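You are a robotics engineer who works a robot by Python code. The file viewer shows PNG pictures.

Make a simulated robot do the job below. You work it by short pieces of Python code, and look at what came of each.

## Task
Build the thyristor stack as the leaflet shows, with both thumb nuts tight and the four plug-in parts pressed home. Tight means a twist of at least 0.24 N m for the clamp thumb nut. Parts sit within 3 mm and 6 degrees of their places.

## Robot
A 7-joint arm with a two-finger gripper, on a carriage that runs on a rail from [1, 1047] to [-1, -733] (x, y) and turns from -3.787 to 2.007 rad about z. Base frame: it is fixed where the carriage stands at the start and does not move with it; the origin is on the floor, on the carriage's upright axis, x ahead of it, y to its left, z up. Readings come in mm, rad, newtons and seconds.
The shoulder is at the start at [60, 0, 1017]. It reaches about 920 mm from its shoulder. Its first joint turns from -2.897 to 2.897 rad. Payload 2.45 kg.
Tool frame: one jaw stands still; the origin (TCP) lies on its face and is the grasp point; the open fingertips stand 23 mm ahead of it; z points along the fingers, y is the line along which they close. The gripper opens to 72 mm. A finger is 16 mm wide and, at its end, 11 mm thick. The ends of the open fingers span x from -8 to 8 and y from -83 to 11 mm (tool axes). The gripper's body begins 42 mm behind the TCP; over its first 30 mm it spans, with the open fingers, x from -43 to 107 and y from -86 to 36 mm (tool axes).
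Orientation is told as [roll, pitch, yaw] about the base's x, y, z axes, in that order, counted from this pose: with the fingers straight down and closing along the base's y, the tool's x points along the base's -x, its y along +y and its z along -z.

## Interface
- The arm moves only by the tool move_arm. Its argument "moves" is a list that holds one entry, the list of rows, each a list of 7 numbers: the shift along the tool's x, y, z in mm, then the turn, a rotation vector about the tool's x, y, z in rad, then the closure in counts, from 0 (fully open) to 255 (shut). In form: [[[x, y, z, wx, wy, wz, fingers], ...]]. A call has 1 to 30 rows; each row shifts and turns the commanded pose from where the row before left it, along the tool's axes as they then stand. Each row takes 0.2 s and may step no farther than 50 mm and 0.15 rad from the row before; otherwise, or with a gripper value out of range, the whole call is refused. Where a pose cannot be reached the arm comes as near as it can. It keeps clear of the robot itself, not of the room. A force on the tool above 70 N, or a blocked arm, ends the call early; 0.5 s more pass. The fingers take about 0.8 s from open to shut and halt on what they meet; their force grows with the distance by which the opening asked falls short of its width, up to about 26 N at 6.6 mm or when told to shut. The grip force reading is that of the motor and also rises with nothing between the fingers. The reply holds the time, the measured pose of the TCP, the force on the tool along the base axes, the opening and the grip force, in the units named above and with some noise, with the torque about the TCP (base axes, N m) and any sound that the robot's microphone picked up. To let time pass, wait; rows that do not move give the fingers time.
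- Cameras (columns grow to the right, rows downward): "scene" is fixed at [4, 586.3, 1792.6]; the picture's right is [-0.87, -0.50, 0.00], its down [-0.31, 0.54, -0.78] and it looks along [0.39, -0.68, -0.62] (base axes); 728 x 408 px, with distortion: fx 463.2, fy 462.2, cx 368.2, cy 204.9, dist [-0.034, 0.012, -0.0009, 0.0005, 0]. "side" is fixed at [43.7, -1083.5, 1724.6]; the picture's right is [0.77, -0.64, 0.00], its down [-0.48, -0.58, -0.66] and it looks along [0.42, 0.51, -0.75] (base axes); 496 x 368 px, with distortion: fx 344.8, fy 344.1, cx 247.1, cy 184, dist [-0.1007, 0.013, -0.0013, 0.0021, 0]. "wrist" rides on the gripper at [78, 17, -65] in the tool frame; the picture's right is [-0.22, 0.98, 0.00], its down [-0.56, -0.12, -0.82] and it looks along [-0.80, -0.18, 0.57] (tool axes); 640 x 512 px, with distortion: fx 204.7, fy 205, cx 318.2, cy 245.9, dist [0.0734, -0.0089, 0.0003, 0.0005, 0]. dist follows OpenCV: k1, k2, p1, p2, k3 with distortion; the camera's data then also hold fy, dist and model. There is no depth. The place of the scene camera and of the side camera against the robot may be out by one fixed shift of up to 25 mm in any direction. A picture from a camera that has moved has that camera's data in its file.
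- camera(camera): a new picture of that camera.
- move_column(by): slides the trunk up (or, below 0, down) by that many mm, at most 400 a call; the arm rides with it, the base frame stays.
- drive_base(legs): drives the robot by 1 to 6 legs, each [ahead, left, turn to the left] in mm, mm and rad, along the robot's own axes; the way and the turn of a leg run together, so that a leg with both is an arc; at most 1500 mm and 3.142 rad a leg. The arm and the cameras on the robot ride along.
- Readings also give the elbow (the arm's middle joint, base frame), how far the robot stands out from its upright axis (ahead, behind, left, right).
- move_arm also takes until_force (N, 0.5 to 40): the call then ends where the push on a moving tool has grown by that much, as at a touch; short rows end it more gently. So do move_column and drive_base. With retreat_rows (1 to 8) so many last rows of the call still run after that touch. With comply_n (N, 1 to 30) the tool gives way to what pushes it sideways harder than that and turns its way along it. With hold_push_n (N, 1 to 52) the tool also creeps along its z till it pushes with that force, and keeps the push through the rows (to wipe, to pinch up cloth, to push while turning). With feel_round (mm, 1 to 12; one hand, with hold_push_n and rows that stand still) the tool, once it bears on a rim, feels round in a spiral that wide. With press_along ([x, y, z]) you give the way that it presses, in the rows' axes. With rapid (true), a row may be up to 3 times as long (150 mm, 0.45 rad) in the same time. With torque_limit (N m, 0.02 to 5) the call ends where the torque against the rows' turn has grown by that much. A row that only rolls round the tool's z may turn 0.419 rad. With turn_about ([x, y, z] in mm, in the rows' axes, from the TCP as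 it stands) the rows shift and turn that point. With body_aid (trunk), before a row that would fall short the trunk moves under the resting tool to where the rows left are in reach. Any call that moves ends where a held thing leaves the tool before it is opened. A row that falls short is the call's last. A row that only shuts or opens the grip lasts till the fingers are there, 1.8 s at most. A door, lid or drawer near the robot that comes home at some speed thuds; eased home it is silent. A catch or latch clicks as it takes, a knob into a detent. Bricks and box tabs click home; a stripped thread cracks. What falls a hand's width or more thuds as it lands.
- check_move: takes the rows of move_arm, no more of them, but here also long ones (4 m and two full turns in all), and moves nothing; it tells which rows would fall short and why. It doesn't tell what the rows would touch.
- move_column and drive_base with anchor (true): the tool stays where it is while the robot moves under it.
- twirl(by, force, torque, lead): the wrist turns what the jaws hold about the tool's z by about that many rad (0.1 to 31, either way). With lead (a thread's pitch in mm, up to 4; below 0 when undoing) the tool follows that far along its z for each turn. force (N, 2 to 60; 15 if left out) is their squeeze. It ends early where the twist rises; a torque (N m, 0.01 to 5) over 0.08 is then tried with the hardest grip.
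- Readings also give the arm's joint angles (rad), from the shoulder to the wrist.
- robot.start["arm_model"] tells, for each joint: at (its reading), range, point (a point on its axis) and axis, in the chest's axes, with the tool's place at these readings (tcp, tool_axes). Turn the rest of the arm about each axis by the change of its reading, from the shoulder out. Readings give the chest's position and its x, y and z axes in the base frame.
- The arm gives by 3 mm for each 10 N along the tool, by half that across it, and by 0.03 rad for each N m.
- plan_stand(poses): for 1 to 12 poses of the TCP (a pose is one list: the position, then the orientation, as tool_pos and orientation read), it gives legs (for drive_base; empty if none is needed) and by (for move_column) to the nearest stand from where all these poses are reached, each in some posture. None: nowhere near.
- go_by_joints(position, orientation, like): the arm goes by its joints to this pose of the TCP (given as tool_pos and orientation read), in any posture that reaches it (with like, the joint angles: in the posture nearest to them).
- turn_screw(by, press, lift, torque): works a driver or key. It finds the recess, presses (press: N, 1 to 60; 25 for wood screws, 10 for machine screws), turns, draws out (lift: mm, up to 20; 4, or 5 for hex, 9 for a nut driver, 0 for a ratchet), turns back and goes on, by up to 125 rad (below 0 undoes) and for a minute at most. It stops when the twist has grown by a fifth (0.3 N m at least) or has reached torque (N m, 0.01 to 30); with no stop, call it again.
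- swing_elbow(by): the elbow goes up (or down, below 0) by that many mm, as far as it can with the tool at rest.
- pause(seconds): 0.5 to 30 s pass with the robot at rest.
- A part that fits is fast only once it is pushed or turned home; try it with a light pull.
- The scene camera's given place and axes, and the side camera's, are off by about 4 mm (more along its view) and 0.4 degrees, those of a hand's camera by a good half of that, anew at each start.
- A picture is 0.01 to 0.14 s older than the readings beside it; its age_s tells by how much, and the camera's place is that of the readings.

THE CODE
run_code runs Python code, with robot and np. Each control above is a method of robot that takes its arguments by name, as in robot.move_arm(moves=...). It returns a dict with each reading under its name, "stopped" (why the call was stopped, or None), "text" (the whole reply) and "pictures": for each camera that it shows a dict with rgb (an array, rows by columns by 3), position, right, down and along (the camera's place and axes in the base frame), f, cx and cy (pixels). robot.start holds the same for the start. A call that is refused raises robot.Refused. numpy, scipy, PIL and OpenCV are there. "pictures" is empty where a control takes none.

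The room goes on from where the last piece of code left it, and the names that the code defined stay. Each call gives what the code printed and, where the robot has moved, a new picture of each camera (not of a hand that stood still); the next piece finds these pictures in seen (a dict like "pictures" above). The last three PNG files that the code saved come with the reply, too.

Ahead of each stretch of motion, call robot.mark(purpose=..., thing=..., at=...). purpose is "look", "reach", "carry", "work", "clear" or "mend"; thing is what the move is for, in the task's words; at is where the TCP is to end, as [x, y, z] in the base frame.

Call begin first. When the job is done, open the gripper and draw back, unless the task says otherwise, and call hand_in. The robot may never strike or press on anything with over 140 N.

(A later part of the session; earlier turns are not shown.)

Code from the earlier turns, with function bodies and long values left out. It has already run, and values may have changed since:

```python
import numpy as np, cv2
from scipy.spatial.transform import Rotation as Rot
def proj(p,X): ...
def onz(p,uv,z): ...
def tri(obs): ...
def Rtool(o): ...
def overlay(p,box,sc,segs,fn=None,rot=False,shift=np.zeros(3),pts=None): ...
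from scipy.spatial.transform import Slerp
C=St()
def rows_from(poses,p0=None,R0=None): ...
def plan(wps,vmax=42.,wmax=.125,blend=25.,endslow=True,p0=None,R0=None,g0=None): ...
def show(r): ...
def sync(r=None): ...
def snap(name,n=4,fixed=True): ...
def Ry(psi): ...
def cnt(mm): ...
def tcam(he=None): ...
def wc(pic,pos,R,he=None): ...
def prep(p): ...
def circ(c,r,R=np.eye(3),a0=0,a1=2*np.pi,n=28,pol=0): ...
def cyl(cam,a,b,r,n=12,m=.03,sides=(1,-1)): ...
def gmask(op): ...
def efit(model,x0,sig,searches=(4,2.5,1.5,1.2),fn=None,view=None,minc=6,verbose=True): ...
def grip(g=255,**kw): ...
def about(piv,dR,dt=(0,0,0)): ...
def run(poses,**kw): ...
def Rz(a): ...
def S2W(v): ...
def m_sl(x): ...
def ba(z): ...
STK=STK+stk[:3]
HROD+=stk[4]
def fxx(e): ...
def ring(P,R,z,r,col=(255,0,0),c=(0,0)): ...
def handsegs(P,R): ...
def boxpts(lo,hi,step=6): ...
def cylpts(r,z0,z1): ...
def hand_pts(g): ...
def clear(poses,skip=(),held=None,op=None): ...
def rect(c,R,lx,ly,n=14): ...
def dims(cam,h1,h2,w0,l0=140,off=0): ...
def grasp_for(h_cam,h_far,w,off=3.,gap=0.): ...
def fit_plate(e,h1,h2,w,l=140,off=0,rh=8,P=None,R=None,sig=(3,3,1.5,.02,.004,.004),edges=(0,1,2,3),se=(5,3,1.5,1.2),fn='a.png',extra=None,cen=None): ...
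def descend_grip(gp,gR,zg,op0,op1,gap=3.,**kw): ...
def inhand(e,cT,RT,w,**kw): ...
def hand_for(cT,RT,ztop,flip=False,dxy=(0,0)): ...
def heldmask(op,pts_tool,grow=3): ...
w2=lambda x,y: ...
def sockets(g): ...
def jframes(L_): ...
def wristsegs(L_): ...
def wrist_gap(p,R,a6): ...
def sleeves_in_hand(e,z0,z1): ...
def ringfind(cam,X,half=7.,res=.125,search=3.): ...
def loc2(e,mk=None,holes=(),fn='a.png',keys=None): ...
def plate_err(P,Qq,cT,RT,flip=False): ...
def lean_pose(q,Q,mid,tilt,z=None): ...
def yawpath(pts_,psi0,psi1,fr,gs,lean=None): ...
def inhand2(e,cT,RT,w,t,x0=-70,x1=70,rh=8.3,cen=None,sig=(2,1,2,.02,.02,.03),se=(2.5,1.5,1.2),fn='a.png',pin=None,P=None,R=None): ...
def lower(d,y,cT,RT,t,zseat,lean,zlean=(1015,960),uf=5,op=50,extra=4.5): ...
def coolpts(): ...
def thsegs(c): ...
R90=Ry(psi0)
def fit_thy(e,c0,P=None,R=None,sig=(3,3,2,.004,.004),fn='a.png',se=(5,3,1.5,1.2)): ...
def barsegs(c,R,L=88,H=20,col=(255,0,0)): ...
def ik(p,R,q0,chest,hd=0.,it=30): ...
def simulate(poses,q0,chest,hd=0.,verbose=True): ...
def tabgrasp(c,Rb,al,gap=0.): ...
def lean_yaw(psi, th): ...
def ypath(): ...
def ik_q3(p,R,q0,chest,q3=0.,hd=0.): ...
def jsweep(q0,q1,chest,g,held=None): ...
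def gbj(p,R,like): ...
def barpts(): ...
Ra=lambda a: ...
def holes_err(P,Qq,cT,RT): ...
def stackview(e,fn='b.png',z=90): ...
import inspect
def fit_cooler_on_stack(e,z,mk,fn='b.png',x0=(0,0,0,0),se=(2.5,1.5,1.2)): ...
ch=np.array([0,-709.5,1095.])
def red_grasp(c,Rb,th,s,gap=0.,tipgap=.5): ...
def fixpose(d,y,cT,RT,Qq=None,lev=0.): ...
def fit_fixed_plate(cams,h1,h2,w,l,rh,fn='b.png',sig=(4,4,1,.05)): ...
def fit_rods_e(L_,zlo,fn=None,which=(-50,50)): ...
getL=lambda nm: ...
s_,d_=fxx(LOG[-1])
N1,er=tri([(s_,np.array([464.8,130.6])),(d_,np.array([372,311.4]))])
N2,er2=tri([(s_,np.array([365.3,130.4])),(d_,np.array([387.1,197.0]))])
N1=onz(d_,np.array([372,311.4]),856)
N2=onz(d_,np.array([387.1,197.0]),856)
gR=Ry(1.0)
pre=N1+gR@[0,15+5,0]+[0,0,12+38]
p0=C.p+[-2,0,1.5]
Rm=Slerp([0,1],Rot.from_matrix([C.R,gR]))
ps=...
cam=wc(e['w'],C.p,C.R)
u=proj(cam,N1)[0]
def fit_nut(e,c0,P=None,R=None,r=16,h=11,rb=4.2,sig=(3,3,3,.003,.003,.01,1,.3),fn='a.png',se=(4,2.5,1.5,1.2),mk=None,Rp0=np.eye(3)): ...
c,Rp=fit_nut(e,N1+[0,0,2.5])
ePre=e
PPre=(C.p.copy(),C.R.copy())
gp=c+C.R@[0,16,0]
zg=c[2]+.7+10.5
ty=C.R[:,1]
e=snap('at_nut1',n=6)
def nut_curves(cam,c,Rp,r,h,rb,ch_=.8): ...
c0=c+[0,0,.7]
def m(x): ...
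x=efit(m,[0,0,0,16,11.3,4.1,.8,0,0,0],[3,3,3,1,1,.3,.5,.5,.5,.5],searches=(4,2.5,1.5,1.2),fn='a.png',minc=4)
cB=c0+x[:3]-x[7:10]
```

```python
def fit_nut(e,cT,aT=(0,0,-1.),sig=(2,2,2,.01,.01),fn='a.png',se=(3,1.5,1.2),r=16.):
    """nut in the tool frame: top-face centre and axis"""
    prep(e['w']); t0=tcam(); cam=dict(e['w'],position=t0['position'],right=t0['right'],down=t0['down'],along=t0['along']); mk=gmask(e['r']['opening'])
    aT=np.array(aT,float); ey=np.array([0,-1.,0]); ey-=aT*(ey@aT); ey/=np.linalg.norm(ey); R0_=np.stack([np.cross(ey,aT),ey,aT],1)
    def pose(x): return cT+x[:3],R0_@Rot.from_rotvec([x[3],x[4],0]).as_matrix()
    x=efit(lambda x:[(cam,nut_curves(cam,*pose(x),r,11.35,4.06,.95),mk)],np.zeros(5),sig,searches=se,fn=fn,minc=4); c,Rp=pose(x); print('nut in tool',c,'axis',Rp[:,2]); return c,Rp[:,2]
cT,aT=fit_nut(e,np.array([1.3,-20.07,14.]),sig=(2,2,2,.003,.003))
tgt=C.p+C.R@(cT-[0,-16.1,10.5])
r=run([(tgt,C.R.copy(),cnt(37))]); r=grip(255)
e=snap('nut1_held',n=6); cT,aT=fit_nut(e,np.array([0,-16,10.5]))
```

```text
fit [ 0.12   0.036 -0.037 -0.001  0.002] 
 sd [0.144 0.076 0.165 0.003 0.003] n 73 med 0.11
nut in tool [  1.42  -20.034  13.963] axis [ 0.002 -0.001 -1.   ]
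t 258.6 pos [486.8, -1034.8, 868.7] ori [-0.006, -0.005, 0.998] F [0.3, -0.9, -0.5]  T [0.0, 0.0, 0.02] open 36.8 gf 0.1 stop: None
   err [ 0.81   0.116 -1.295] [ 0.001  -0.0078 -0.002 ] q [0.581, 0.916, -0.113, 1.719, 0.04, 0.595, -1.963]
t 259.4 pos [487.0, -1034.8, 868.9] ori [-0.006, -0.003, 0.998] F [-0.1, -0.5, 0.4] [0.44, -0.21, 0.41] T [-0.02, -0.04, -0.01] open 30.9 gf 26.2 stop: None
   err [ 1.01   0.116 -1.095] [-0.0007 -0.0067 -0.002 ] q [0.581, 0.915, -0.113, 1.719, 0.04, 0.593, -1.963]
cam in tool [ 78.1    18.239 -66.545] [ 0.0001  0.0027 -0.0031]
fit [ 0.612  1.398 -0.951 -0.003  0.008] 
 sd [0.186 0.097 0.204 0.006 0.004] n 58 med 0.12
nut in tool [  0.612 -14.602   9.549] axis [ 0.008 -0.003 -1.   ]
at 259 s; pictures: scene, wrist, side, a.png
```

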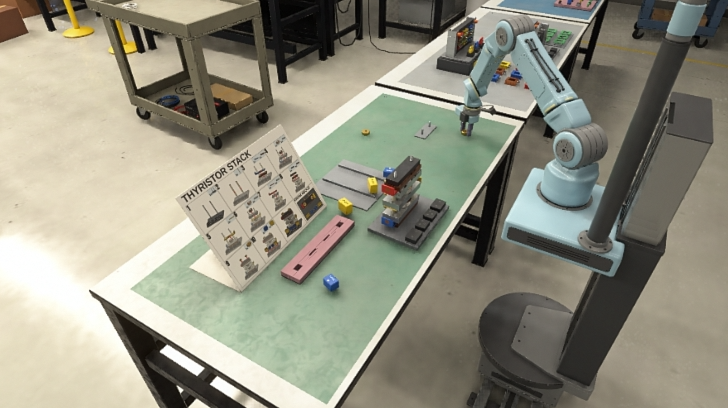

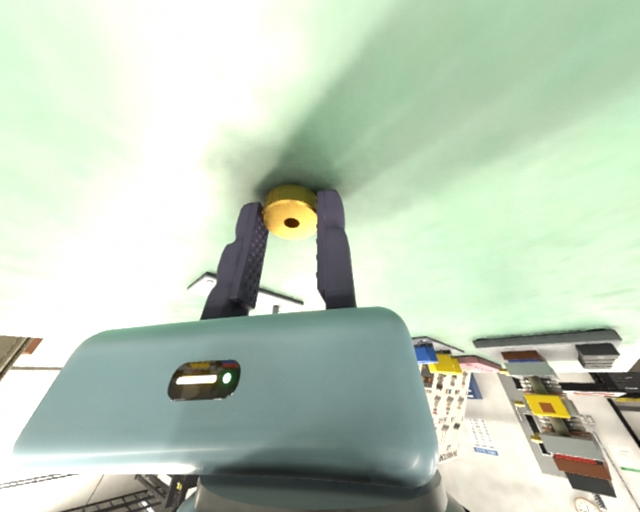

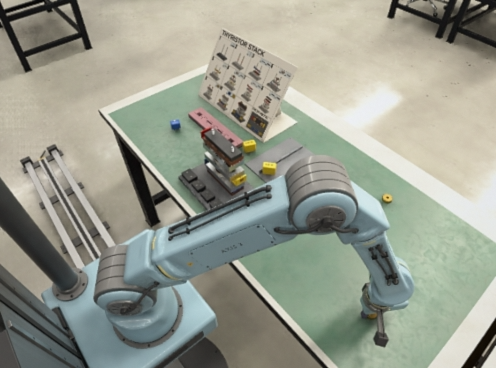

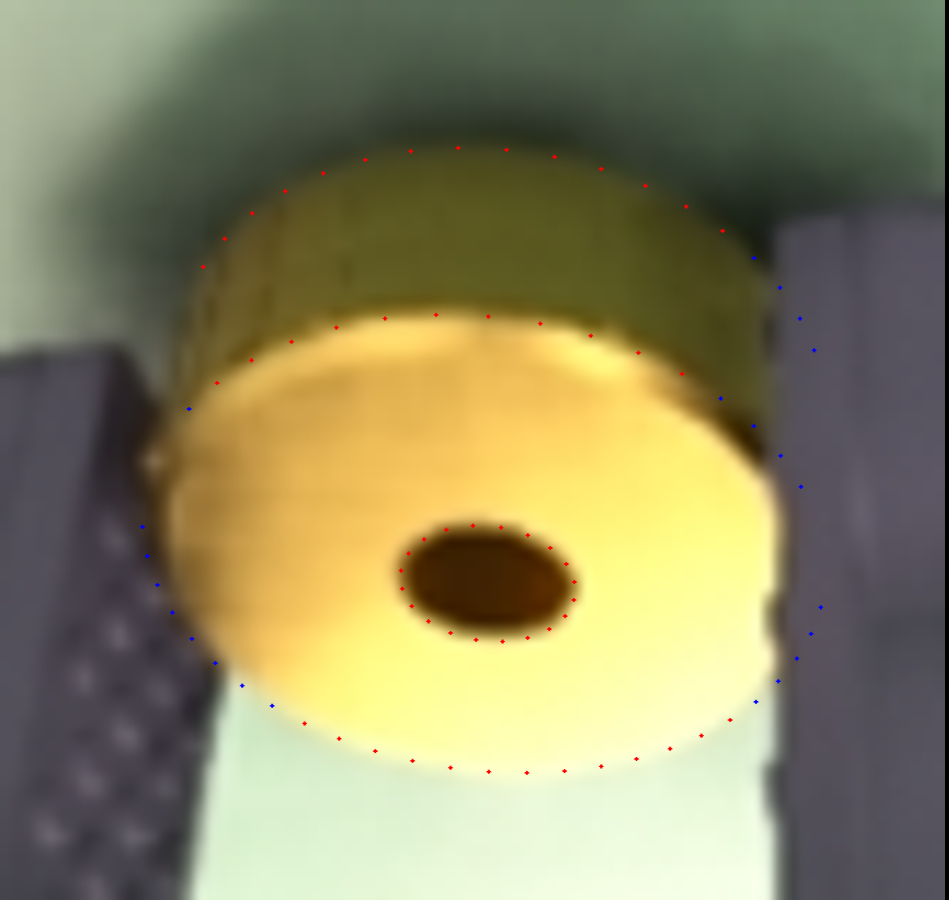

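```python
def fit_nut(e,cT,aT=(0,0,-1.),sig=(2,2,2,.01,.01),fn='a.png',se=(3,1.5,1.2),k=1.028):
    prep(e['w']); t0=tcam(); cam=dict(e['w'],position=t0['position'],right=t0['right'],down=t0['down'],along=t0['along']); mk=gmask(e['r']['opening'])
    aT=np.array(aT,float); ey=np.array([0,-1.,0]); ey-=aT*(ey@aT); ey/=np.linalg.norm(ey); R0_=np.stack([np.cross(ey,aT),ey,aT],1)
    def pose(x): return cT+x[:3],R0_@Rot.from_rotvec([x[3],x[4],0]).as_matrix()
    x=efit(lambda x:[(cam,nut_curves(cam,*pose(x),16*k,11.35*k,4.06*k,.95*k),mk)],np.zeros(5),sig,searches=se,fn=fn,minc=4); c,Rp=pose(x); print('nut in tool',c,'axis',Rp[:,2]); return c,Rp[:,2]
cT,aT=fit_nut(e,np.array([-1.5,-15.5,11.6]),fn=None)
RODR_=S2W((-.35,-50.45,HROD-.2)); RODL_=S2W((.03,49.7,HROD-.2)); HN=18.
hR=R90.copy(); hp=RODR_+[0,0,7+HN]-hR@cT-[-.7,1.7,0]; print(hp)
held=cylpts(16.4,0,18)+cT
Rm=Slerp([0,1],Rot.from_matrix([C.R,hR]))
ps=plan([(C.p+[0,3,45],None,255),([478,-640,1085],Rm(.8).as_matrix(),255),(hp+[0,-25,14],hR,255),(hp,hR,255)],vmax=45)
clear(ps,held=held,op=31); simulate(ps,C.last['joint angles'],ch); print(len(ps))
robot.mark(purpose='carry',thing='thumb nut',at=hp.tolist())
r=run(ps)
e=snap('nut1_over',n=8); mk=heldmask(31,held); P,Qq=loc2(e,mk)
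cT,aT=fit_nut(e,cT,fn=None); print('hub bottom vs rod tip',P+Qq@(cT-aT*HN)-RODR_,'axis',Qq@aT)
u=proj(e['cam'],RODR_)[0]
overlay(e['cam'],(int(u[0])-70,int(u[1])-60,int(u[0])+70,int(u[1])+70),8,ring(RODR_,np.eye(3),0,3.1)+ring(RODR_,np.eye(3),-17.4,4.85)+ring(P+Qq@cT,np.eye(3),0,4.17,(0,0,255)),fn='a.png');
```

```text
fit [-0.055  0.018 -0.046 -0.003  0.008] 
 sd [0.191 0.1   0.209 0.006 0.004] n 58 med 0.12
nut in tool [ -1.555 -15.482  11.554] axis [ 0.008 -0.003 -1.   ]
[ 470.213 -495.863 1082.056]
clear: [(('held', 'table'), 8.1), (('held', 'rod'), 10.9), (('fixed', 'table'), 14.6), (('moving', 'table'), 14.6), (('fixed', 'rod'), 17.4)]
q end [-0.475  0.408  0.006  1.897 -0.263  0.977 -1.33 ] min [-0.475  0.329 -0.134  1.731 -0.265  0.649 -1.968] max [ 0.563  0.861  0.006  2.084  0.015  0.99  -1.33 ] err 0.0 arm-rod 156.5 end 156.5
15
t 262.8 pos [469.0, -495.7, 1082.1] ori [-0.003, 0.004, 1.552] F [0.9, 0.3, -1.0]  T [-0.05, 0.01, -0.01] open 30.9 gf 26.1 stop: None
   err [-1.213  0.163  0.044] [-0.0041 -0.0029 -0.0015] q [-0.466, 0.408, 0.014, 1.899, -0.272, 0.972, -1.318]
cam in tool [ 77.686  16.048 -66.538] [-0.0005  0.003  -0.0026]
n 9 res px [0.01 0.08 0.01 0.11 0.18 0.09 0.19 0.01 0.01] sd [0.394 0.347 0.423]
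located [ 468.993 -493.737 1083.171] minus cmd [-1.22   2.126  1.115] [-0.004 -0.002 -0.   ]
fit [-0.133 -0.065  0.104  0.001  0.009] 
 sd [0.196 0.103 0.217 0.006 0.004] n 59 med 0.18
nut in tool [ -1.688 -15.547  11.658] axis [ 0.009  0.001 -1.   ]
hub bottom vs rod tip [-0.375  0.602  8.038] axis [-0.003 -0.005  1.   ]
at 263 s; pictures: scene, wrist, side, a.png
```

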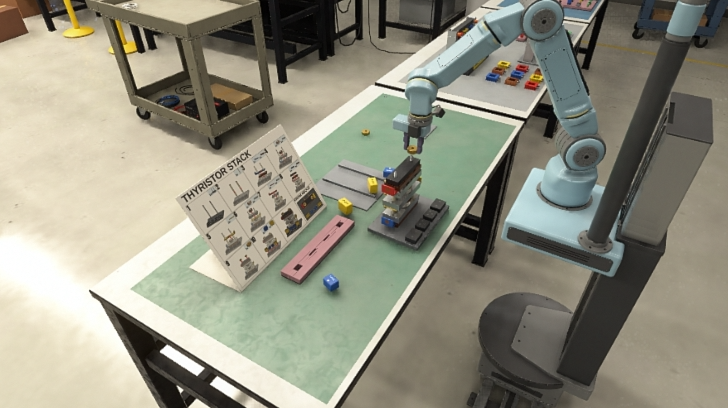

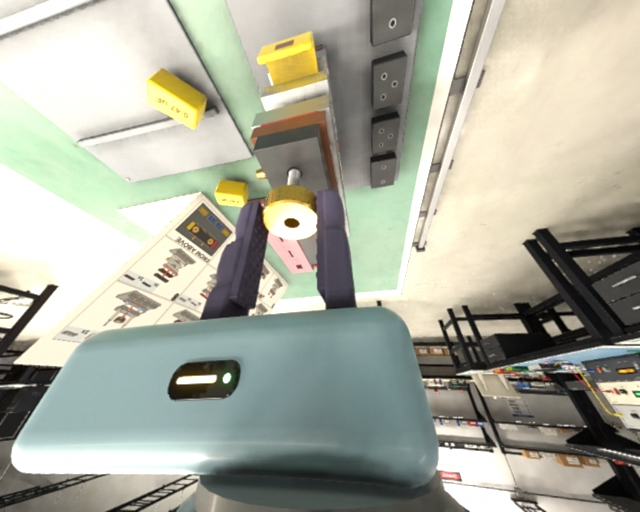

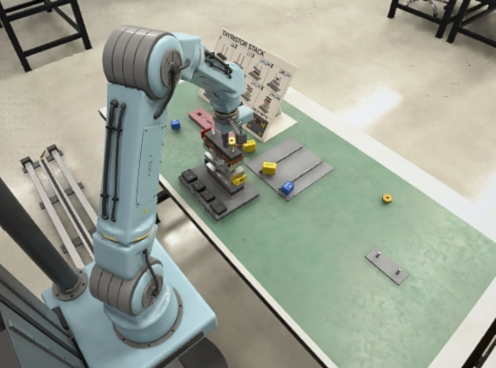

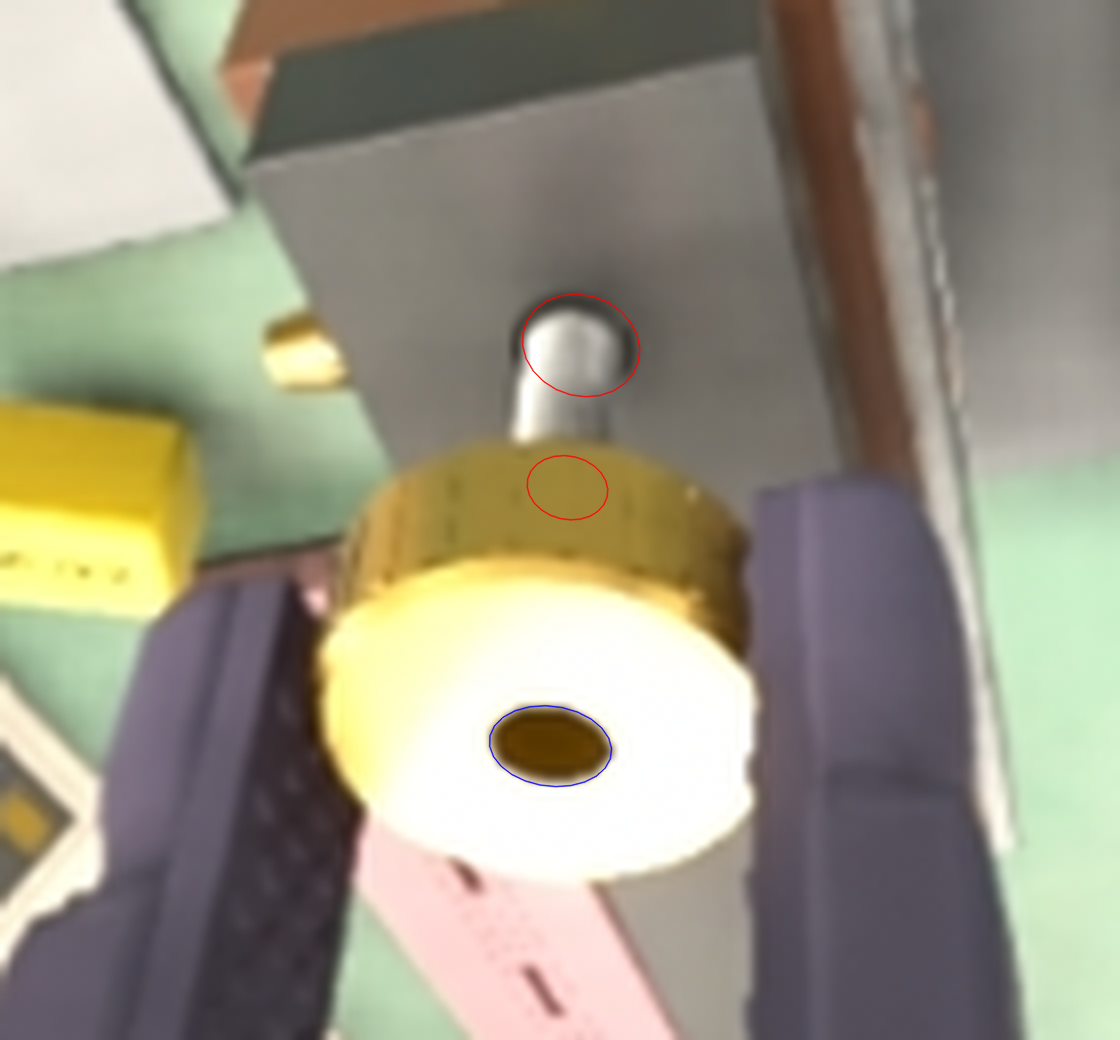

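```python
def rod_here(e,tip,mk,z0=-15,z1=-6.5,fn='b.png'):
    cam=e['cam']; prep(cam)
    def m(x):
        o=tip+[x[0],x[1],0]; v=cam['position']-o; a=np.arctan2(v[1],v[0])
        return [(cam,cyl(cam,o+[0,0,z0],o+[0,0,z1],x[2],10)+[circ(o+[x[3],x[4],-17.4],4.86,a0=a-1.7,a1=a+1.7,n=14)],mk)]
    x=efit(m,[0,0,3.9,0,0],[.7,.5,.15,.45,.45],searches=(2,1.2,1),fn=fn); return tip+[x[0],x[1],0]
tip=rod_here(e,RODR_,heldmask(31,cylpts(16.4,0,12)+cT,grow=1))
dd=P+Qq@(cT+[0,0,HN])-tip; print(dd)
```

```text
fit [ 1.234  0.716  3.737 -0.268  0.863] 
 sd [0.151 0.314 0.053 0.174 0.314] n 30 med 0.15
[-1.624 -0.282  8.038]
at 263 s; pictures: b.png
```

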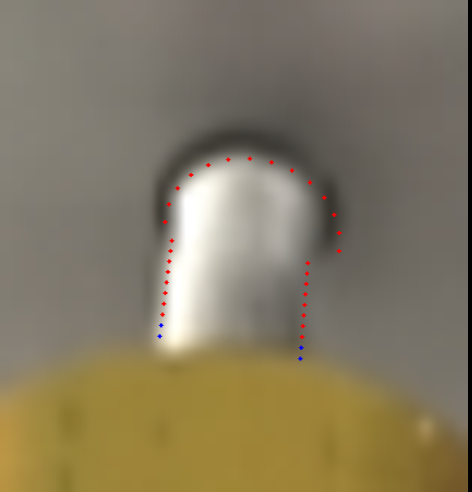

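```python
qb,Qb=about(C.p+C.R@cT,Rot.from_rotvec([.002,.002,0]).as_matrix(),[.9,-.45,0]); z0=C.p[2]
robot.mark(purpose='carry',thing='thumb nut',at=[qb[0],qb[1],z0-11])
ps=[(np.r_[qb[:2],z0-dz],Qb,255) for dz in (2,4.5,6.5,8,9.5,11,12.5,14,15.5,17)]
r=run(ps,until_force=4)
e=snap('nut1_touch',n=8); P,Qq=loc2(e,mk)
cT,aT=fit_nut(e,cT,fn=None); print('hub bottom vs rod tip',P+Qq@(cT-aT*HN)-RODR_,'axis',Qq@aT)
u=proj(e['cam'],RODR_)[0]
overlay(e['cam'],(int(u[0])-70,int(u[1])-60,int(u[0])+70,int(u[1])+70),8,ring(RODR_,np.eye(3),-17.4,4.85)+ring(P+Qq@cT,np.eye(3),0,4.17,(0,0,255)),fn='a.png');
```

```text
t 265.0 pos [470.0, -495.3, 1072.3] ori [-0.002, -0.007, 1.553] F [1.1, -0.3, -1.5]  T [0.01, 0.01, 0.0] open 30.9 gf 26.0 stop: stopped in row 8: the force on the tool changed by as much as was asked; the commanded pose now lies on the row's line, as far along as the tool got
   >> ['']
   cmd now [ 471.136 -496.336 1072.3  ]
cam in tool [ 78.457  16.568 -64.984] [-0.0003  0.0045 -0.0034]
n 9 res px [0.08 0.1  0.02 0.03 0.02 0.14 0.01 0.01 0.14] sd [0.374 0.321 0.409]
located [ 469.821 -494.097 1072.34 ] minus cmd [-1.315  2.239  0.04 ] [ 0.004 -0.004  0.003]
fit [ 0.103 -0.028 -0.068  0.001  0.008] 
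 sd [0.2   0.103 0.219 0.006 0.004] n 59 med 0.2
nut in tool [ -1.585 -15.575  11.59 ] axis [ 0.008  0.001 -1.   ]
hub bottom vs rod tip [ 0.467  0.457 -2.716] axis [-0.003 -0.014  1.   ]
at 265 s; pictures: scene, wrist, side, a.png
```

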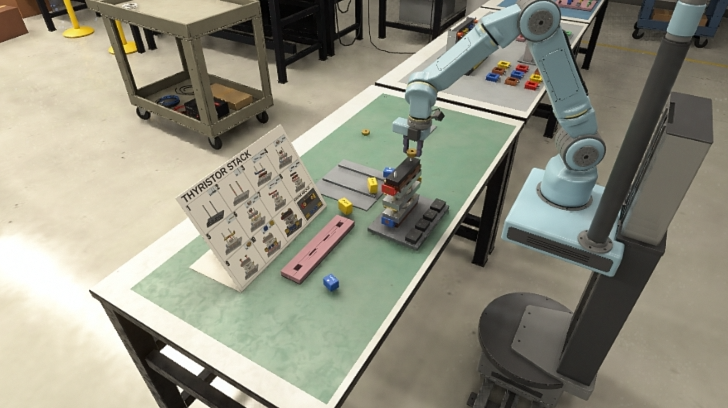

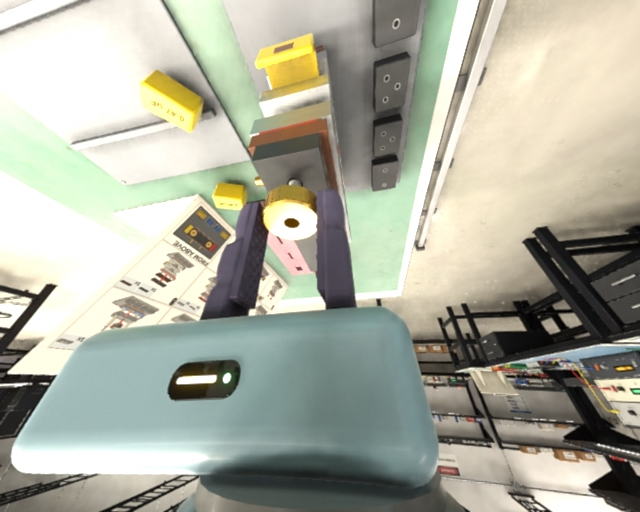

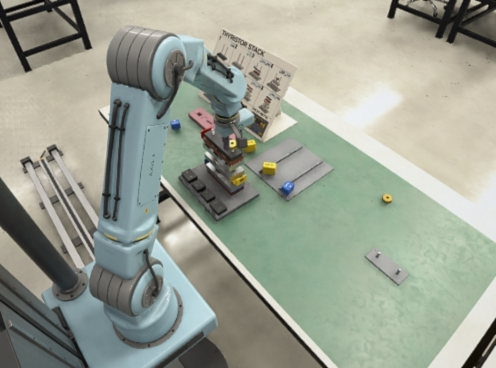

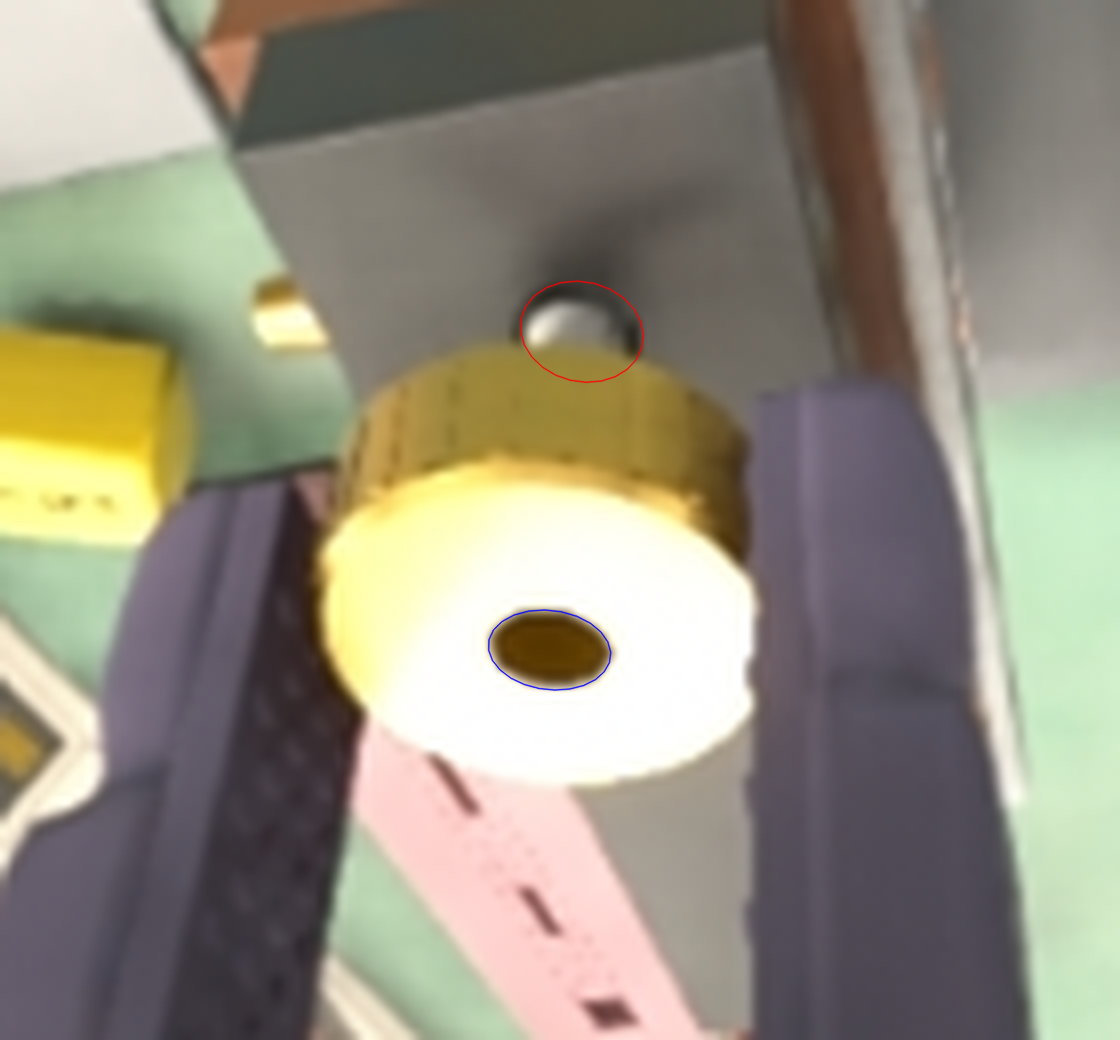

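```python
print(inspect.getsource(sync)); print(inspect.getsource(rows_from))
def stroke(ang,piv,n,push=None,lead=1.25,g=255,**kw):
    """roll about tool z through piv (tool frame)"""
    rows=[[0,0,0 if push else lead*ang/n/2/np.pi,0,0,ang/n,g] for i in range(n)]
    if push: kw['hold_push_n']=push
    pw=C.p+C.R@piv; R0_=C.R.copy()
    r=robot.move_arm(moves=[rows],turn_about=[float(v) for v in piv],**kw); show(r)
    if r['stopped']: sync(r); return r
    C.R=R0_@Rz(ang); C.p=pw-C.R@piv+C.R[:,2]*(lead*ang/2/np.pi); C.g=g
    if push: C.p[2]=r['tool_pos'][2]-.3*push
    print('   err',np.array(r['tool_pos'])-C.p,Rot.from_matrix(Rtool(r['orientation'])@C.R.T).as_rotvec(),'q',r['joint angles']); return r
piv=np.array([cT[0],cT[1],0]); AX1=C.p+C.R@piv
robot.mark(purpose='work',thing='thumb nut',at=(AX1-C.R@Rz(3.6)@piv).tolist())
r=stroke(3.6,piv,18,push=5,torque_limit=.15)
e=snap('nut1_s1',n=6); cT1,aT1=fit_nut(e,cT,fn='a.png')
```

```text
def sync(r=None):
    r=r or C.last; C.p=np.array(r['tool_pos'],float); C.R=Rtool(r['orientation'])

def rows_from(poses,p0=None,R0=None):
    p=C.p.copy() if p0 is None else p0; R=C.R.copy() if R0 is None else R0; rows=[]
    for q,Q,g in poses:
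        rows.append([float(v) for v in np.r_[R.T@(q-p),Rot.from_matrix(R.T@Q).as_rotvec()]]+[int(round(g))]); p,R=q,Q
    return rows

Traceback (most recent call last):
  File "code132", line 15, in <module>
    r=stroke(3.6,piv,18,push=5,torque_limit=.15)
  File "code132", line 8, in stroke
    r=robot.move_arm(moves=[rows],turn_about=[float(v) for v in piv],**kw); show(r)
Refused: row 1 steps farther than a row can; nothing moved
at 265 s; pictures: scene, wrist, side
```

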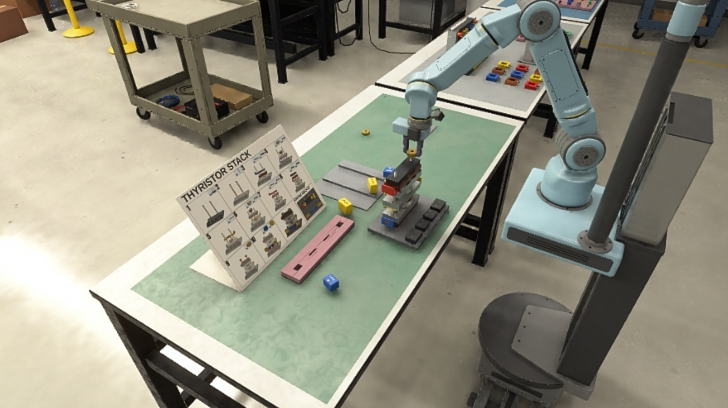

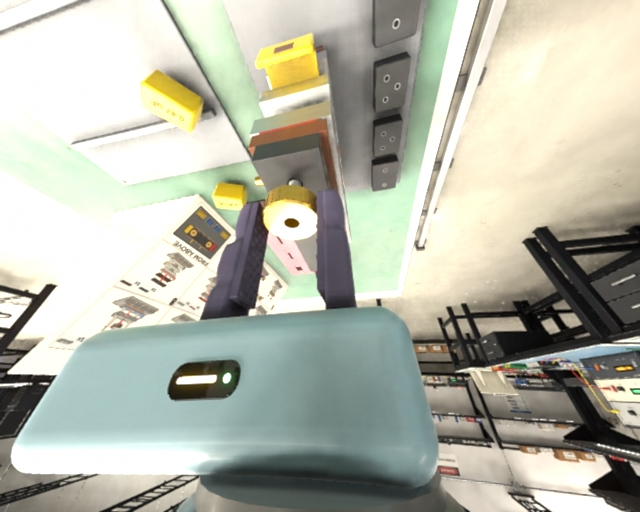

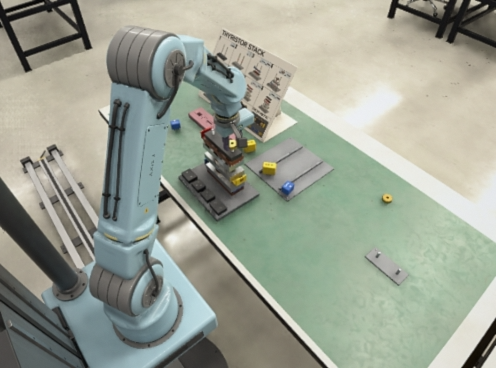

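```python
r=stroke(3.6,piv,25,push=5,torque_limit=.15)
e=snap('nut1_s1',n=6); cT1,aT1=fit_nut(e,cT,fn='a.png'); print(r['elbow'])
```

```text
t 270.8 pos [501.8, -499.6, 1060.7] ori [0.0, 0.008, -2.052] F [1.8, 3.7, 3.4]  T [0.03, -0.08, -0.04] open 30.9 gf 25.9 stop: None
   >> ["joints allow a turn about the tool's z of: [2.793, -5.76]"]
   err [0.494 1.144 1.5  ] [ 0.005 -0.006 -0.005] q [-1.054, 0.658, -0.899, 1.836, 0.33, 1.121, 1.627]
cam in tool [ 77.515  16.092 -65.182] [ 0.0012  0.0035 -0.0002]
fit [-0.456  0.108  0.742  0.003  0.007] 
 sd [0.198 0.099 0.214 0.006 0.004] n 60 med 0.12
nut in tool [ -2.041 -15.468  12.332] axis [ 0.007  0.003 -1.   ]
[213.3, -488.8, 1401.9]
at 271 s; pictures: scene, wrist, side, a.png
```

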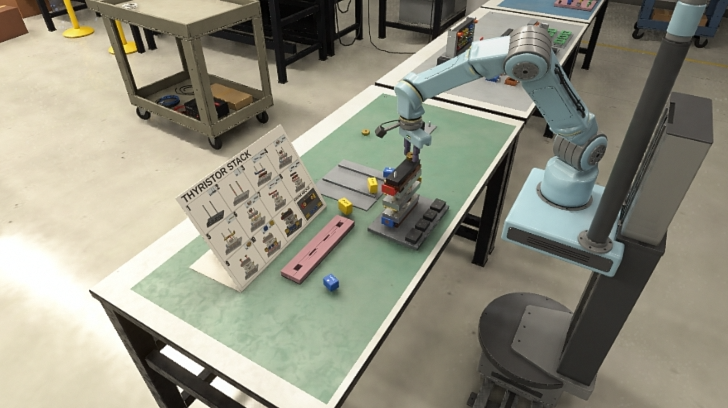

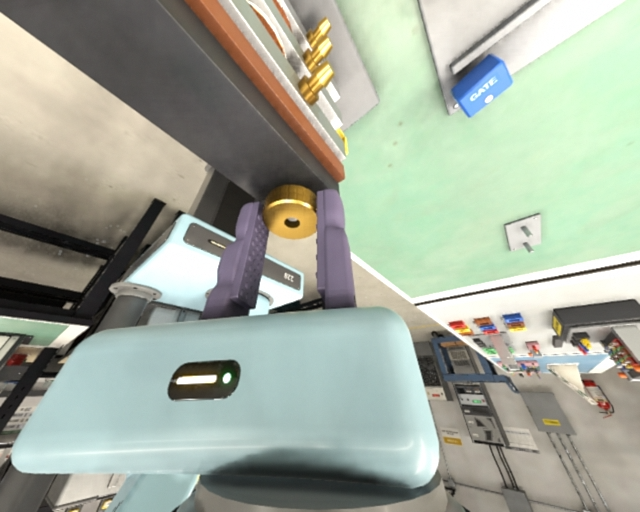

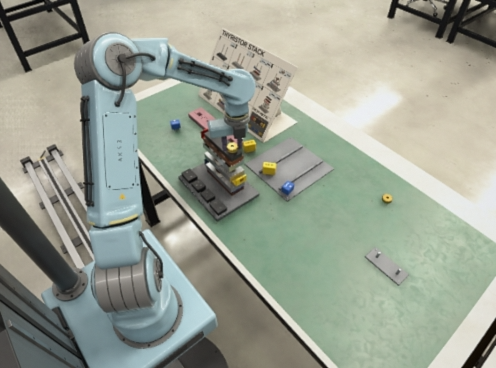

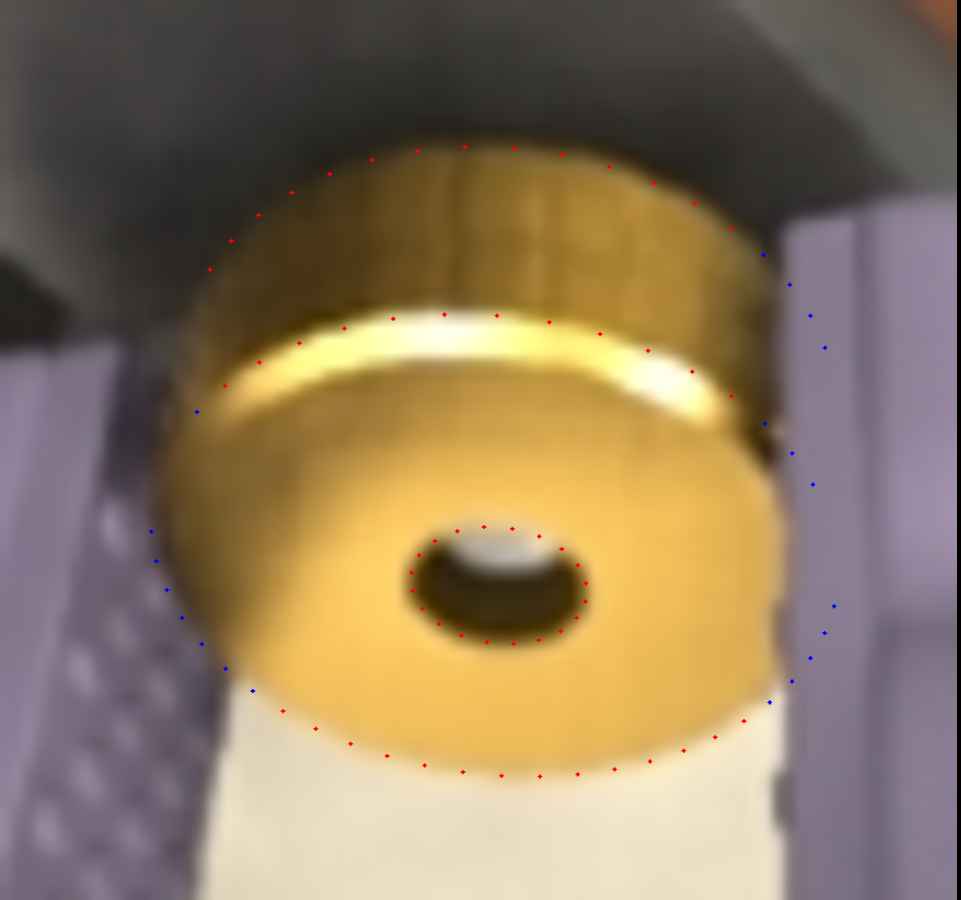

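```python
b=C.p+[.3,.55,0]+C.R@[-1.75,0,0]+[0,0,.7]
r=run([(C.p+[.3,.55,.7],C.R.copy(),cnt(35)),(b+C.R@[0,.4,0],C.R.copy(),cnt(35)),(b+C.R@[0,.2,0],C.R.copy(),cnt(27))])
r=robot.twirl(by=14,lead=1.25); show(r); sync(r); print(r['joint angles'],r['elbow'])
e=snap('nut1_t1',n=6); cT1,aT1=fit_nut(e,np.array([0,-r['opening']/2,11.]),fn='a.png',se=(5,3,1.5,1.2))
```

```text
t 272.0 pos [499.8, -501.1, 1060.4] ori [0.001, 0.008, -2.05] F [-1.1, 2.1, 0.7]  T [-0.03, -0.01, -0.03] open 30.9 gf 15.5 stop: None
   err [-1.183  0.741  0.502] [ 0.0046 -0.0066 -0.0035] q [-1.052, 0.656, -0.897, 1.841, 0.335, 1.114, 1.621]
t 317.3 pos [470.8, -487.7, 1057.5] ori [0.006, -0.012, 1.807] F [3.6, 10.3, 1.5]  T [0.22, -0.13, 0.22] open 30.4 gf 25.6 stop: the arm has no room for the strokes
   >> ['fingers rolled: 4.119', 'strokes: 6', 'stopped: the arm has no room for the strokes']
[-1.297, 1.468, -1.887, 1.915, 0.499, 2.337, 2.953] [202.3, -331.1, 1147.5]
cam in tool [ 78.726  18.804 -64.738] [-0.0018  0.0026 -0.0013]
fit [ 0.48  -0.188 -0.933 -0.003  0.004] 
 sd [0.448 0.226 0.518 0.009 0.007] n 22 med 0.25
nut in tool [  0.48  -15.388  10.067] axis [ 0.004 -0.003 -1.   ]
at 317 s; pictures: scene, wrist, side, a.png
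```

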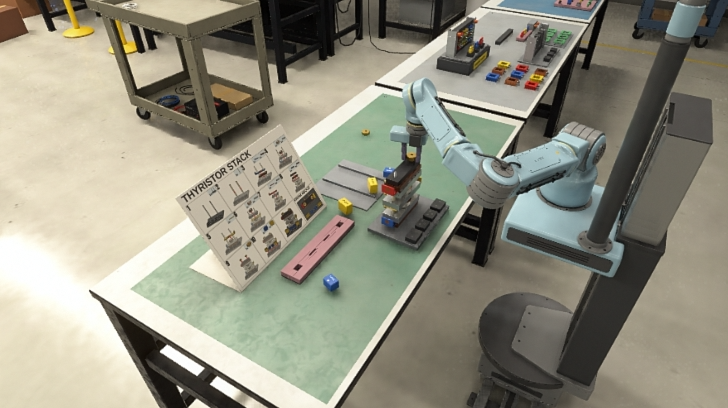

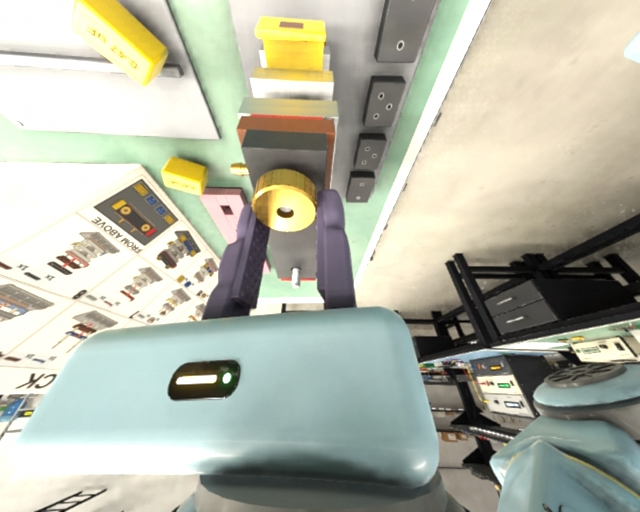

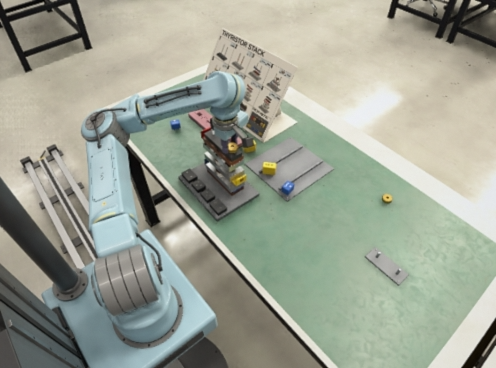

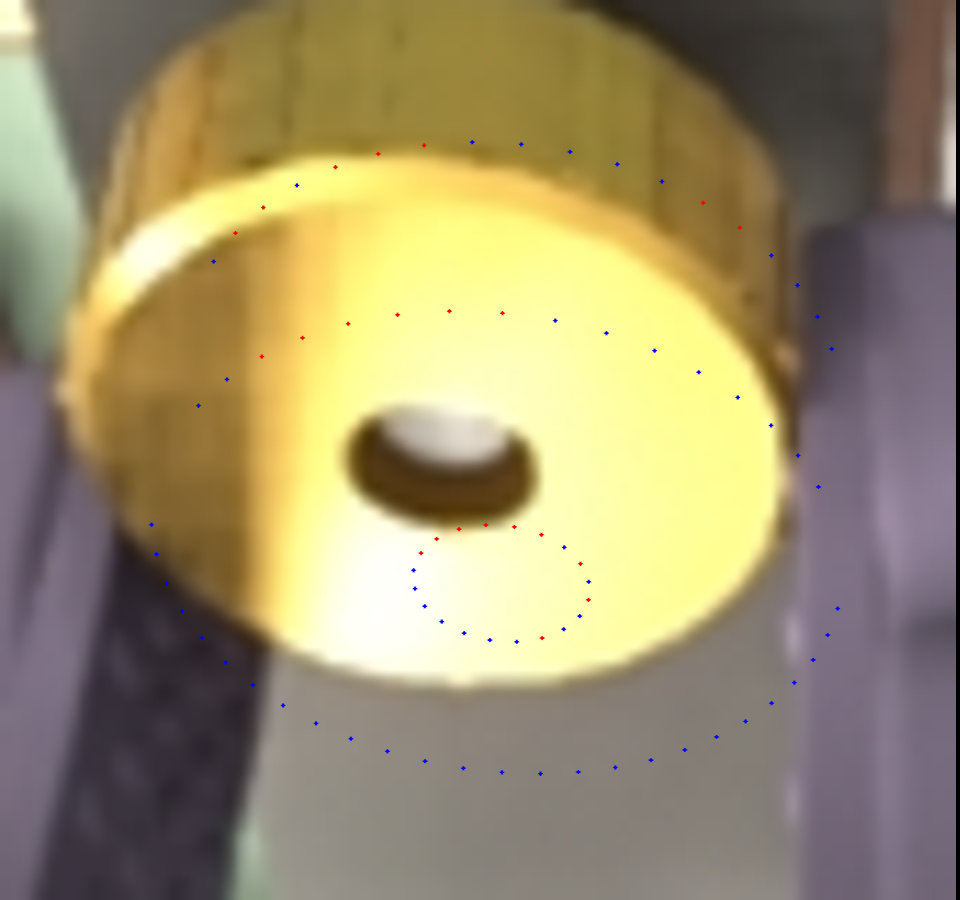

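```python
robot.mark(purpose='mend',thing='thumb nut',at=C.p.tolist())
C.g=255
r=grip(cnt(42)); sync(r)
e=snap('nut1_open',n=6); P,Qq=loc2(e,heldmask(42,cylpts(17,0,13)+[7,-16,10]))
cT1,aT1=fit_nut(e,np.array([7.,-16.5,9]),fn='a.png',se=(6,3,1.5,1.2),sig=(3,3,3,.01,.01))
print('nut top vs rod',P+Qq@cT1-RODR_,'above base',(P+Qq@cT1-STK)[2])
stackview(e,'b.png',z=110)
```

```text
t 318.8 pos [470.3, -487.4, 1057.5] ori [0.008, -0.014, 1.802] F [-1.9, -0.2, 0.0] [-1.06, 0.04, -0.04] T [0.03, 0.0, -0.03] open 42.0 gf 0.0 stop: None
   err [-0.5  0.3  0. ] [ 0.0015  0.0024 -0.005 ] q [-1.297, 1.47, -1.887, 1.913, 0.499, 2.339, 2.958]
cam in tool [ 77.831  17.819 -64.655] [ 0.0008  0.0052 -0.0043]
n 8 res px [0.12 0.06 0.01 0.12 0.02 0.16 0.06 0.07] sd [0.378 0.323 0.389]
located [ 468.721 -486.376 1057.438] minus cmd [-1.579  1.024 -0.062] [-0.001 -0.     0.005]
fit [ 2.575  1.11   0.291  0.003 -0.004] 
 sd [0.126 0.076 0.162 0.005 0.004] n 72 med 0.21
nut in tool [  9.575 -15.39    9.291] axis [-0.004  0.003 -1.   ]
nut top vs rod [0.8   0.885 2.399] above base 187.74444960482185
at 319 s; pictures: scene, wrist, side, a.png, b.png
```

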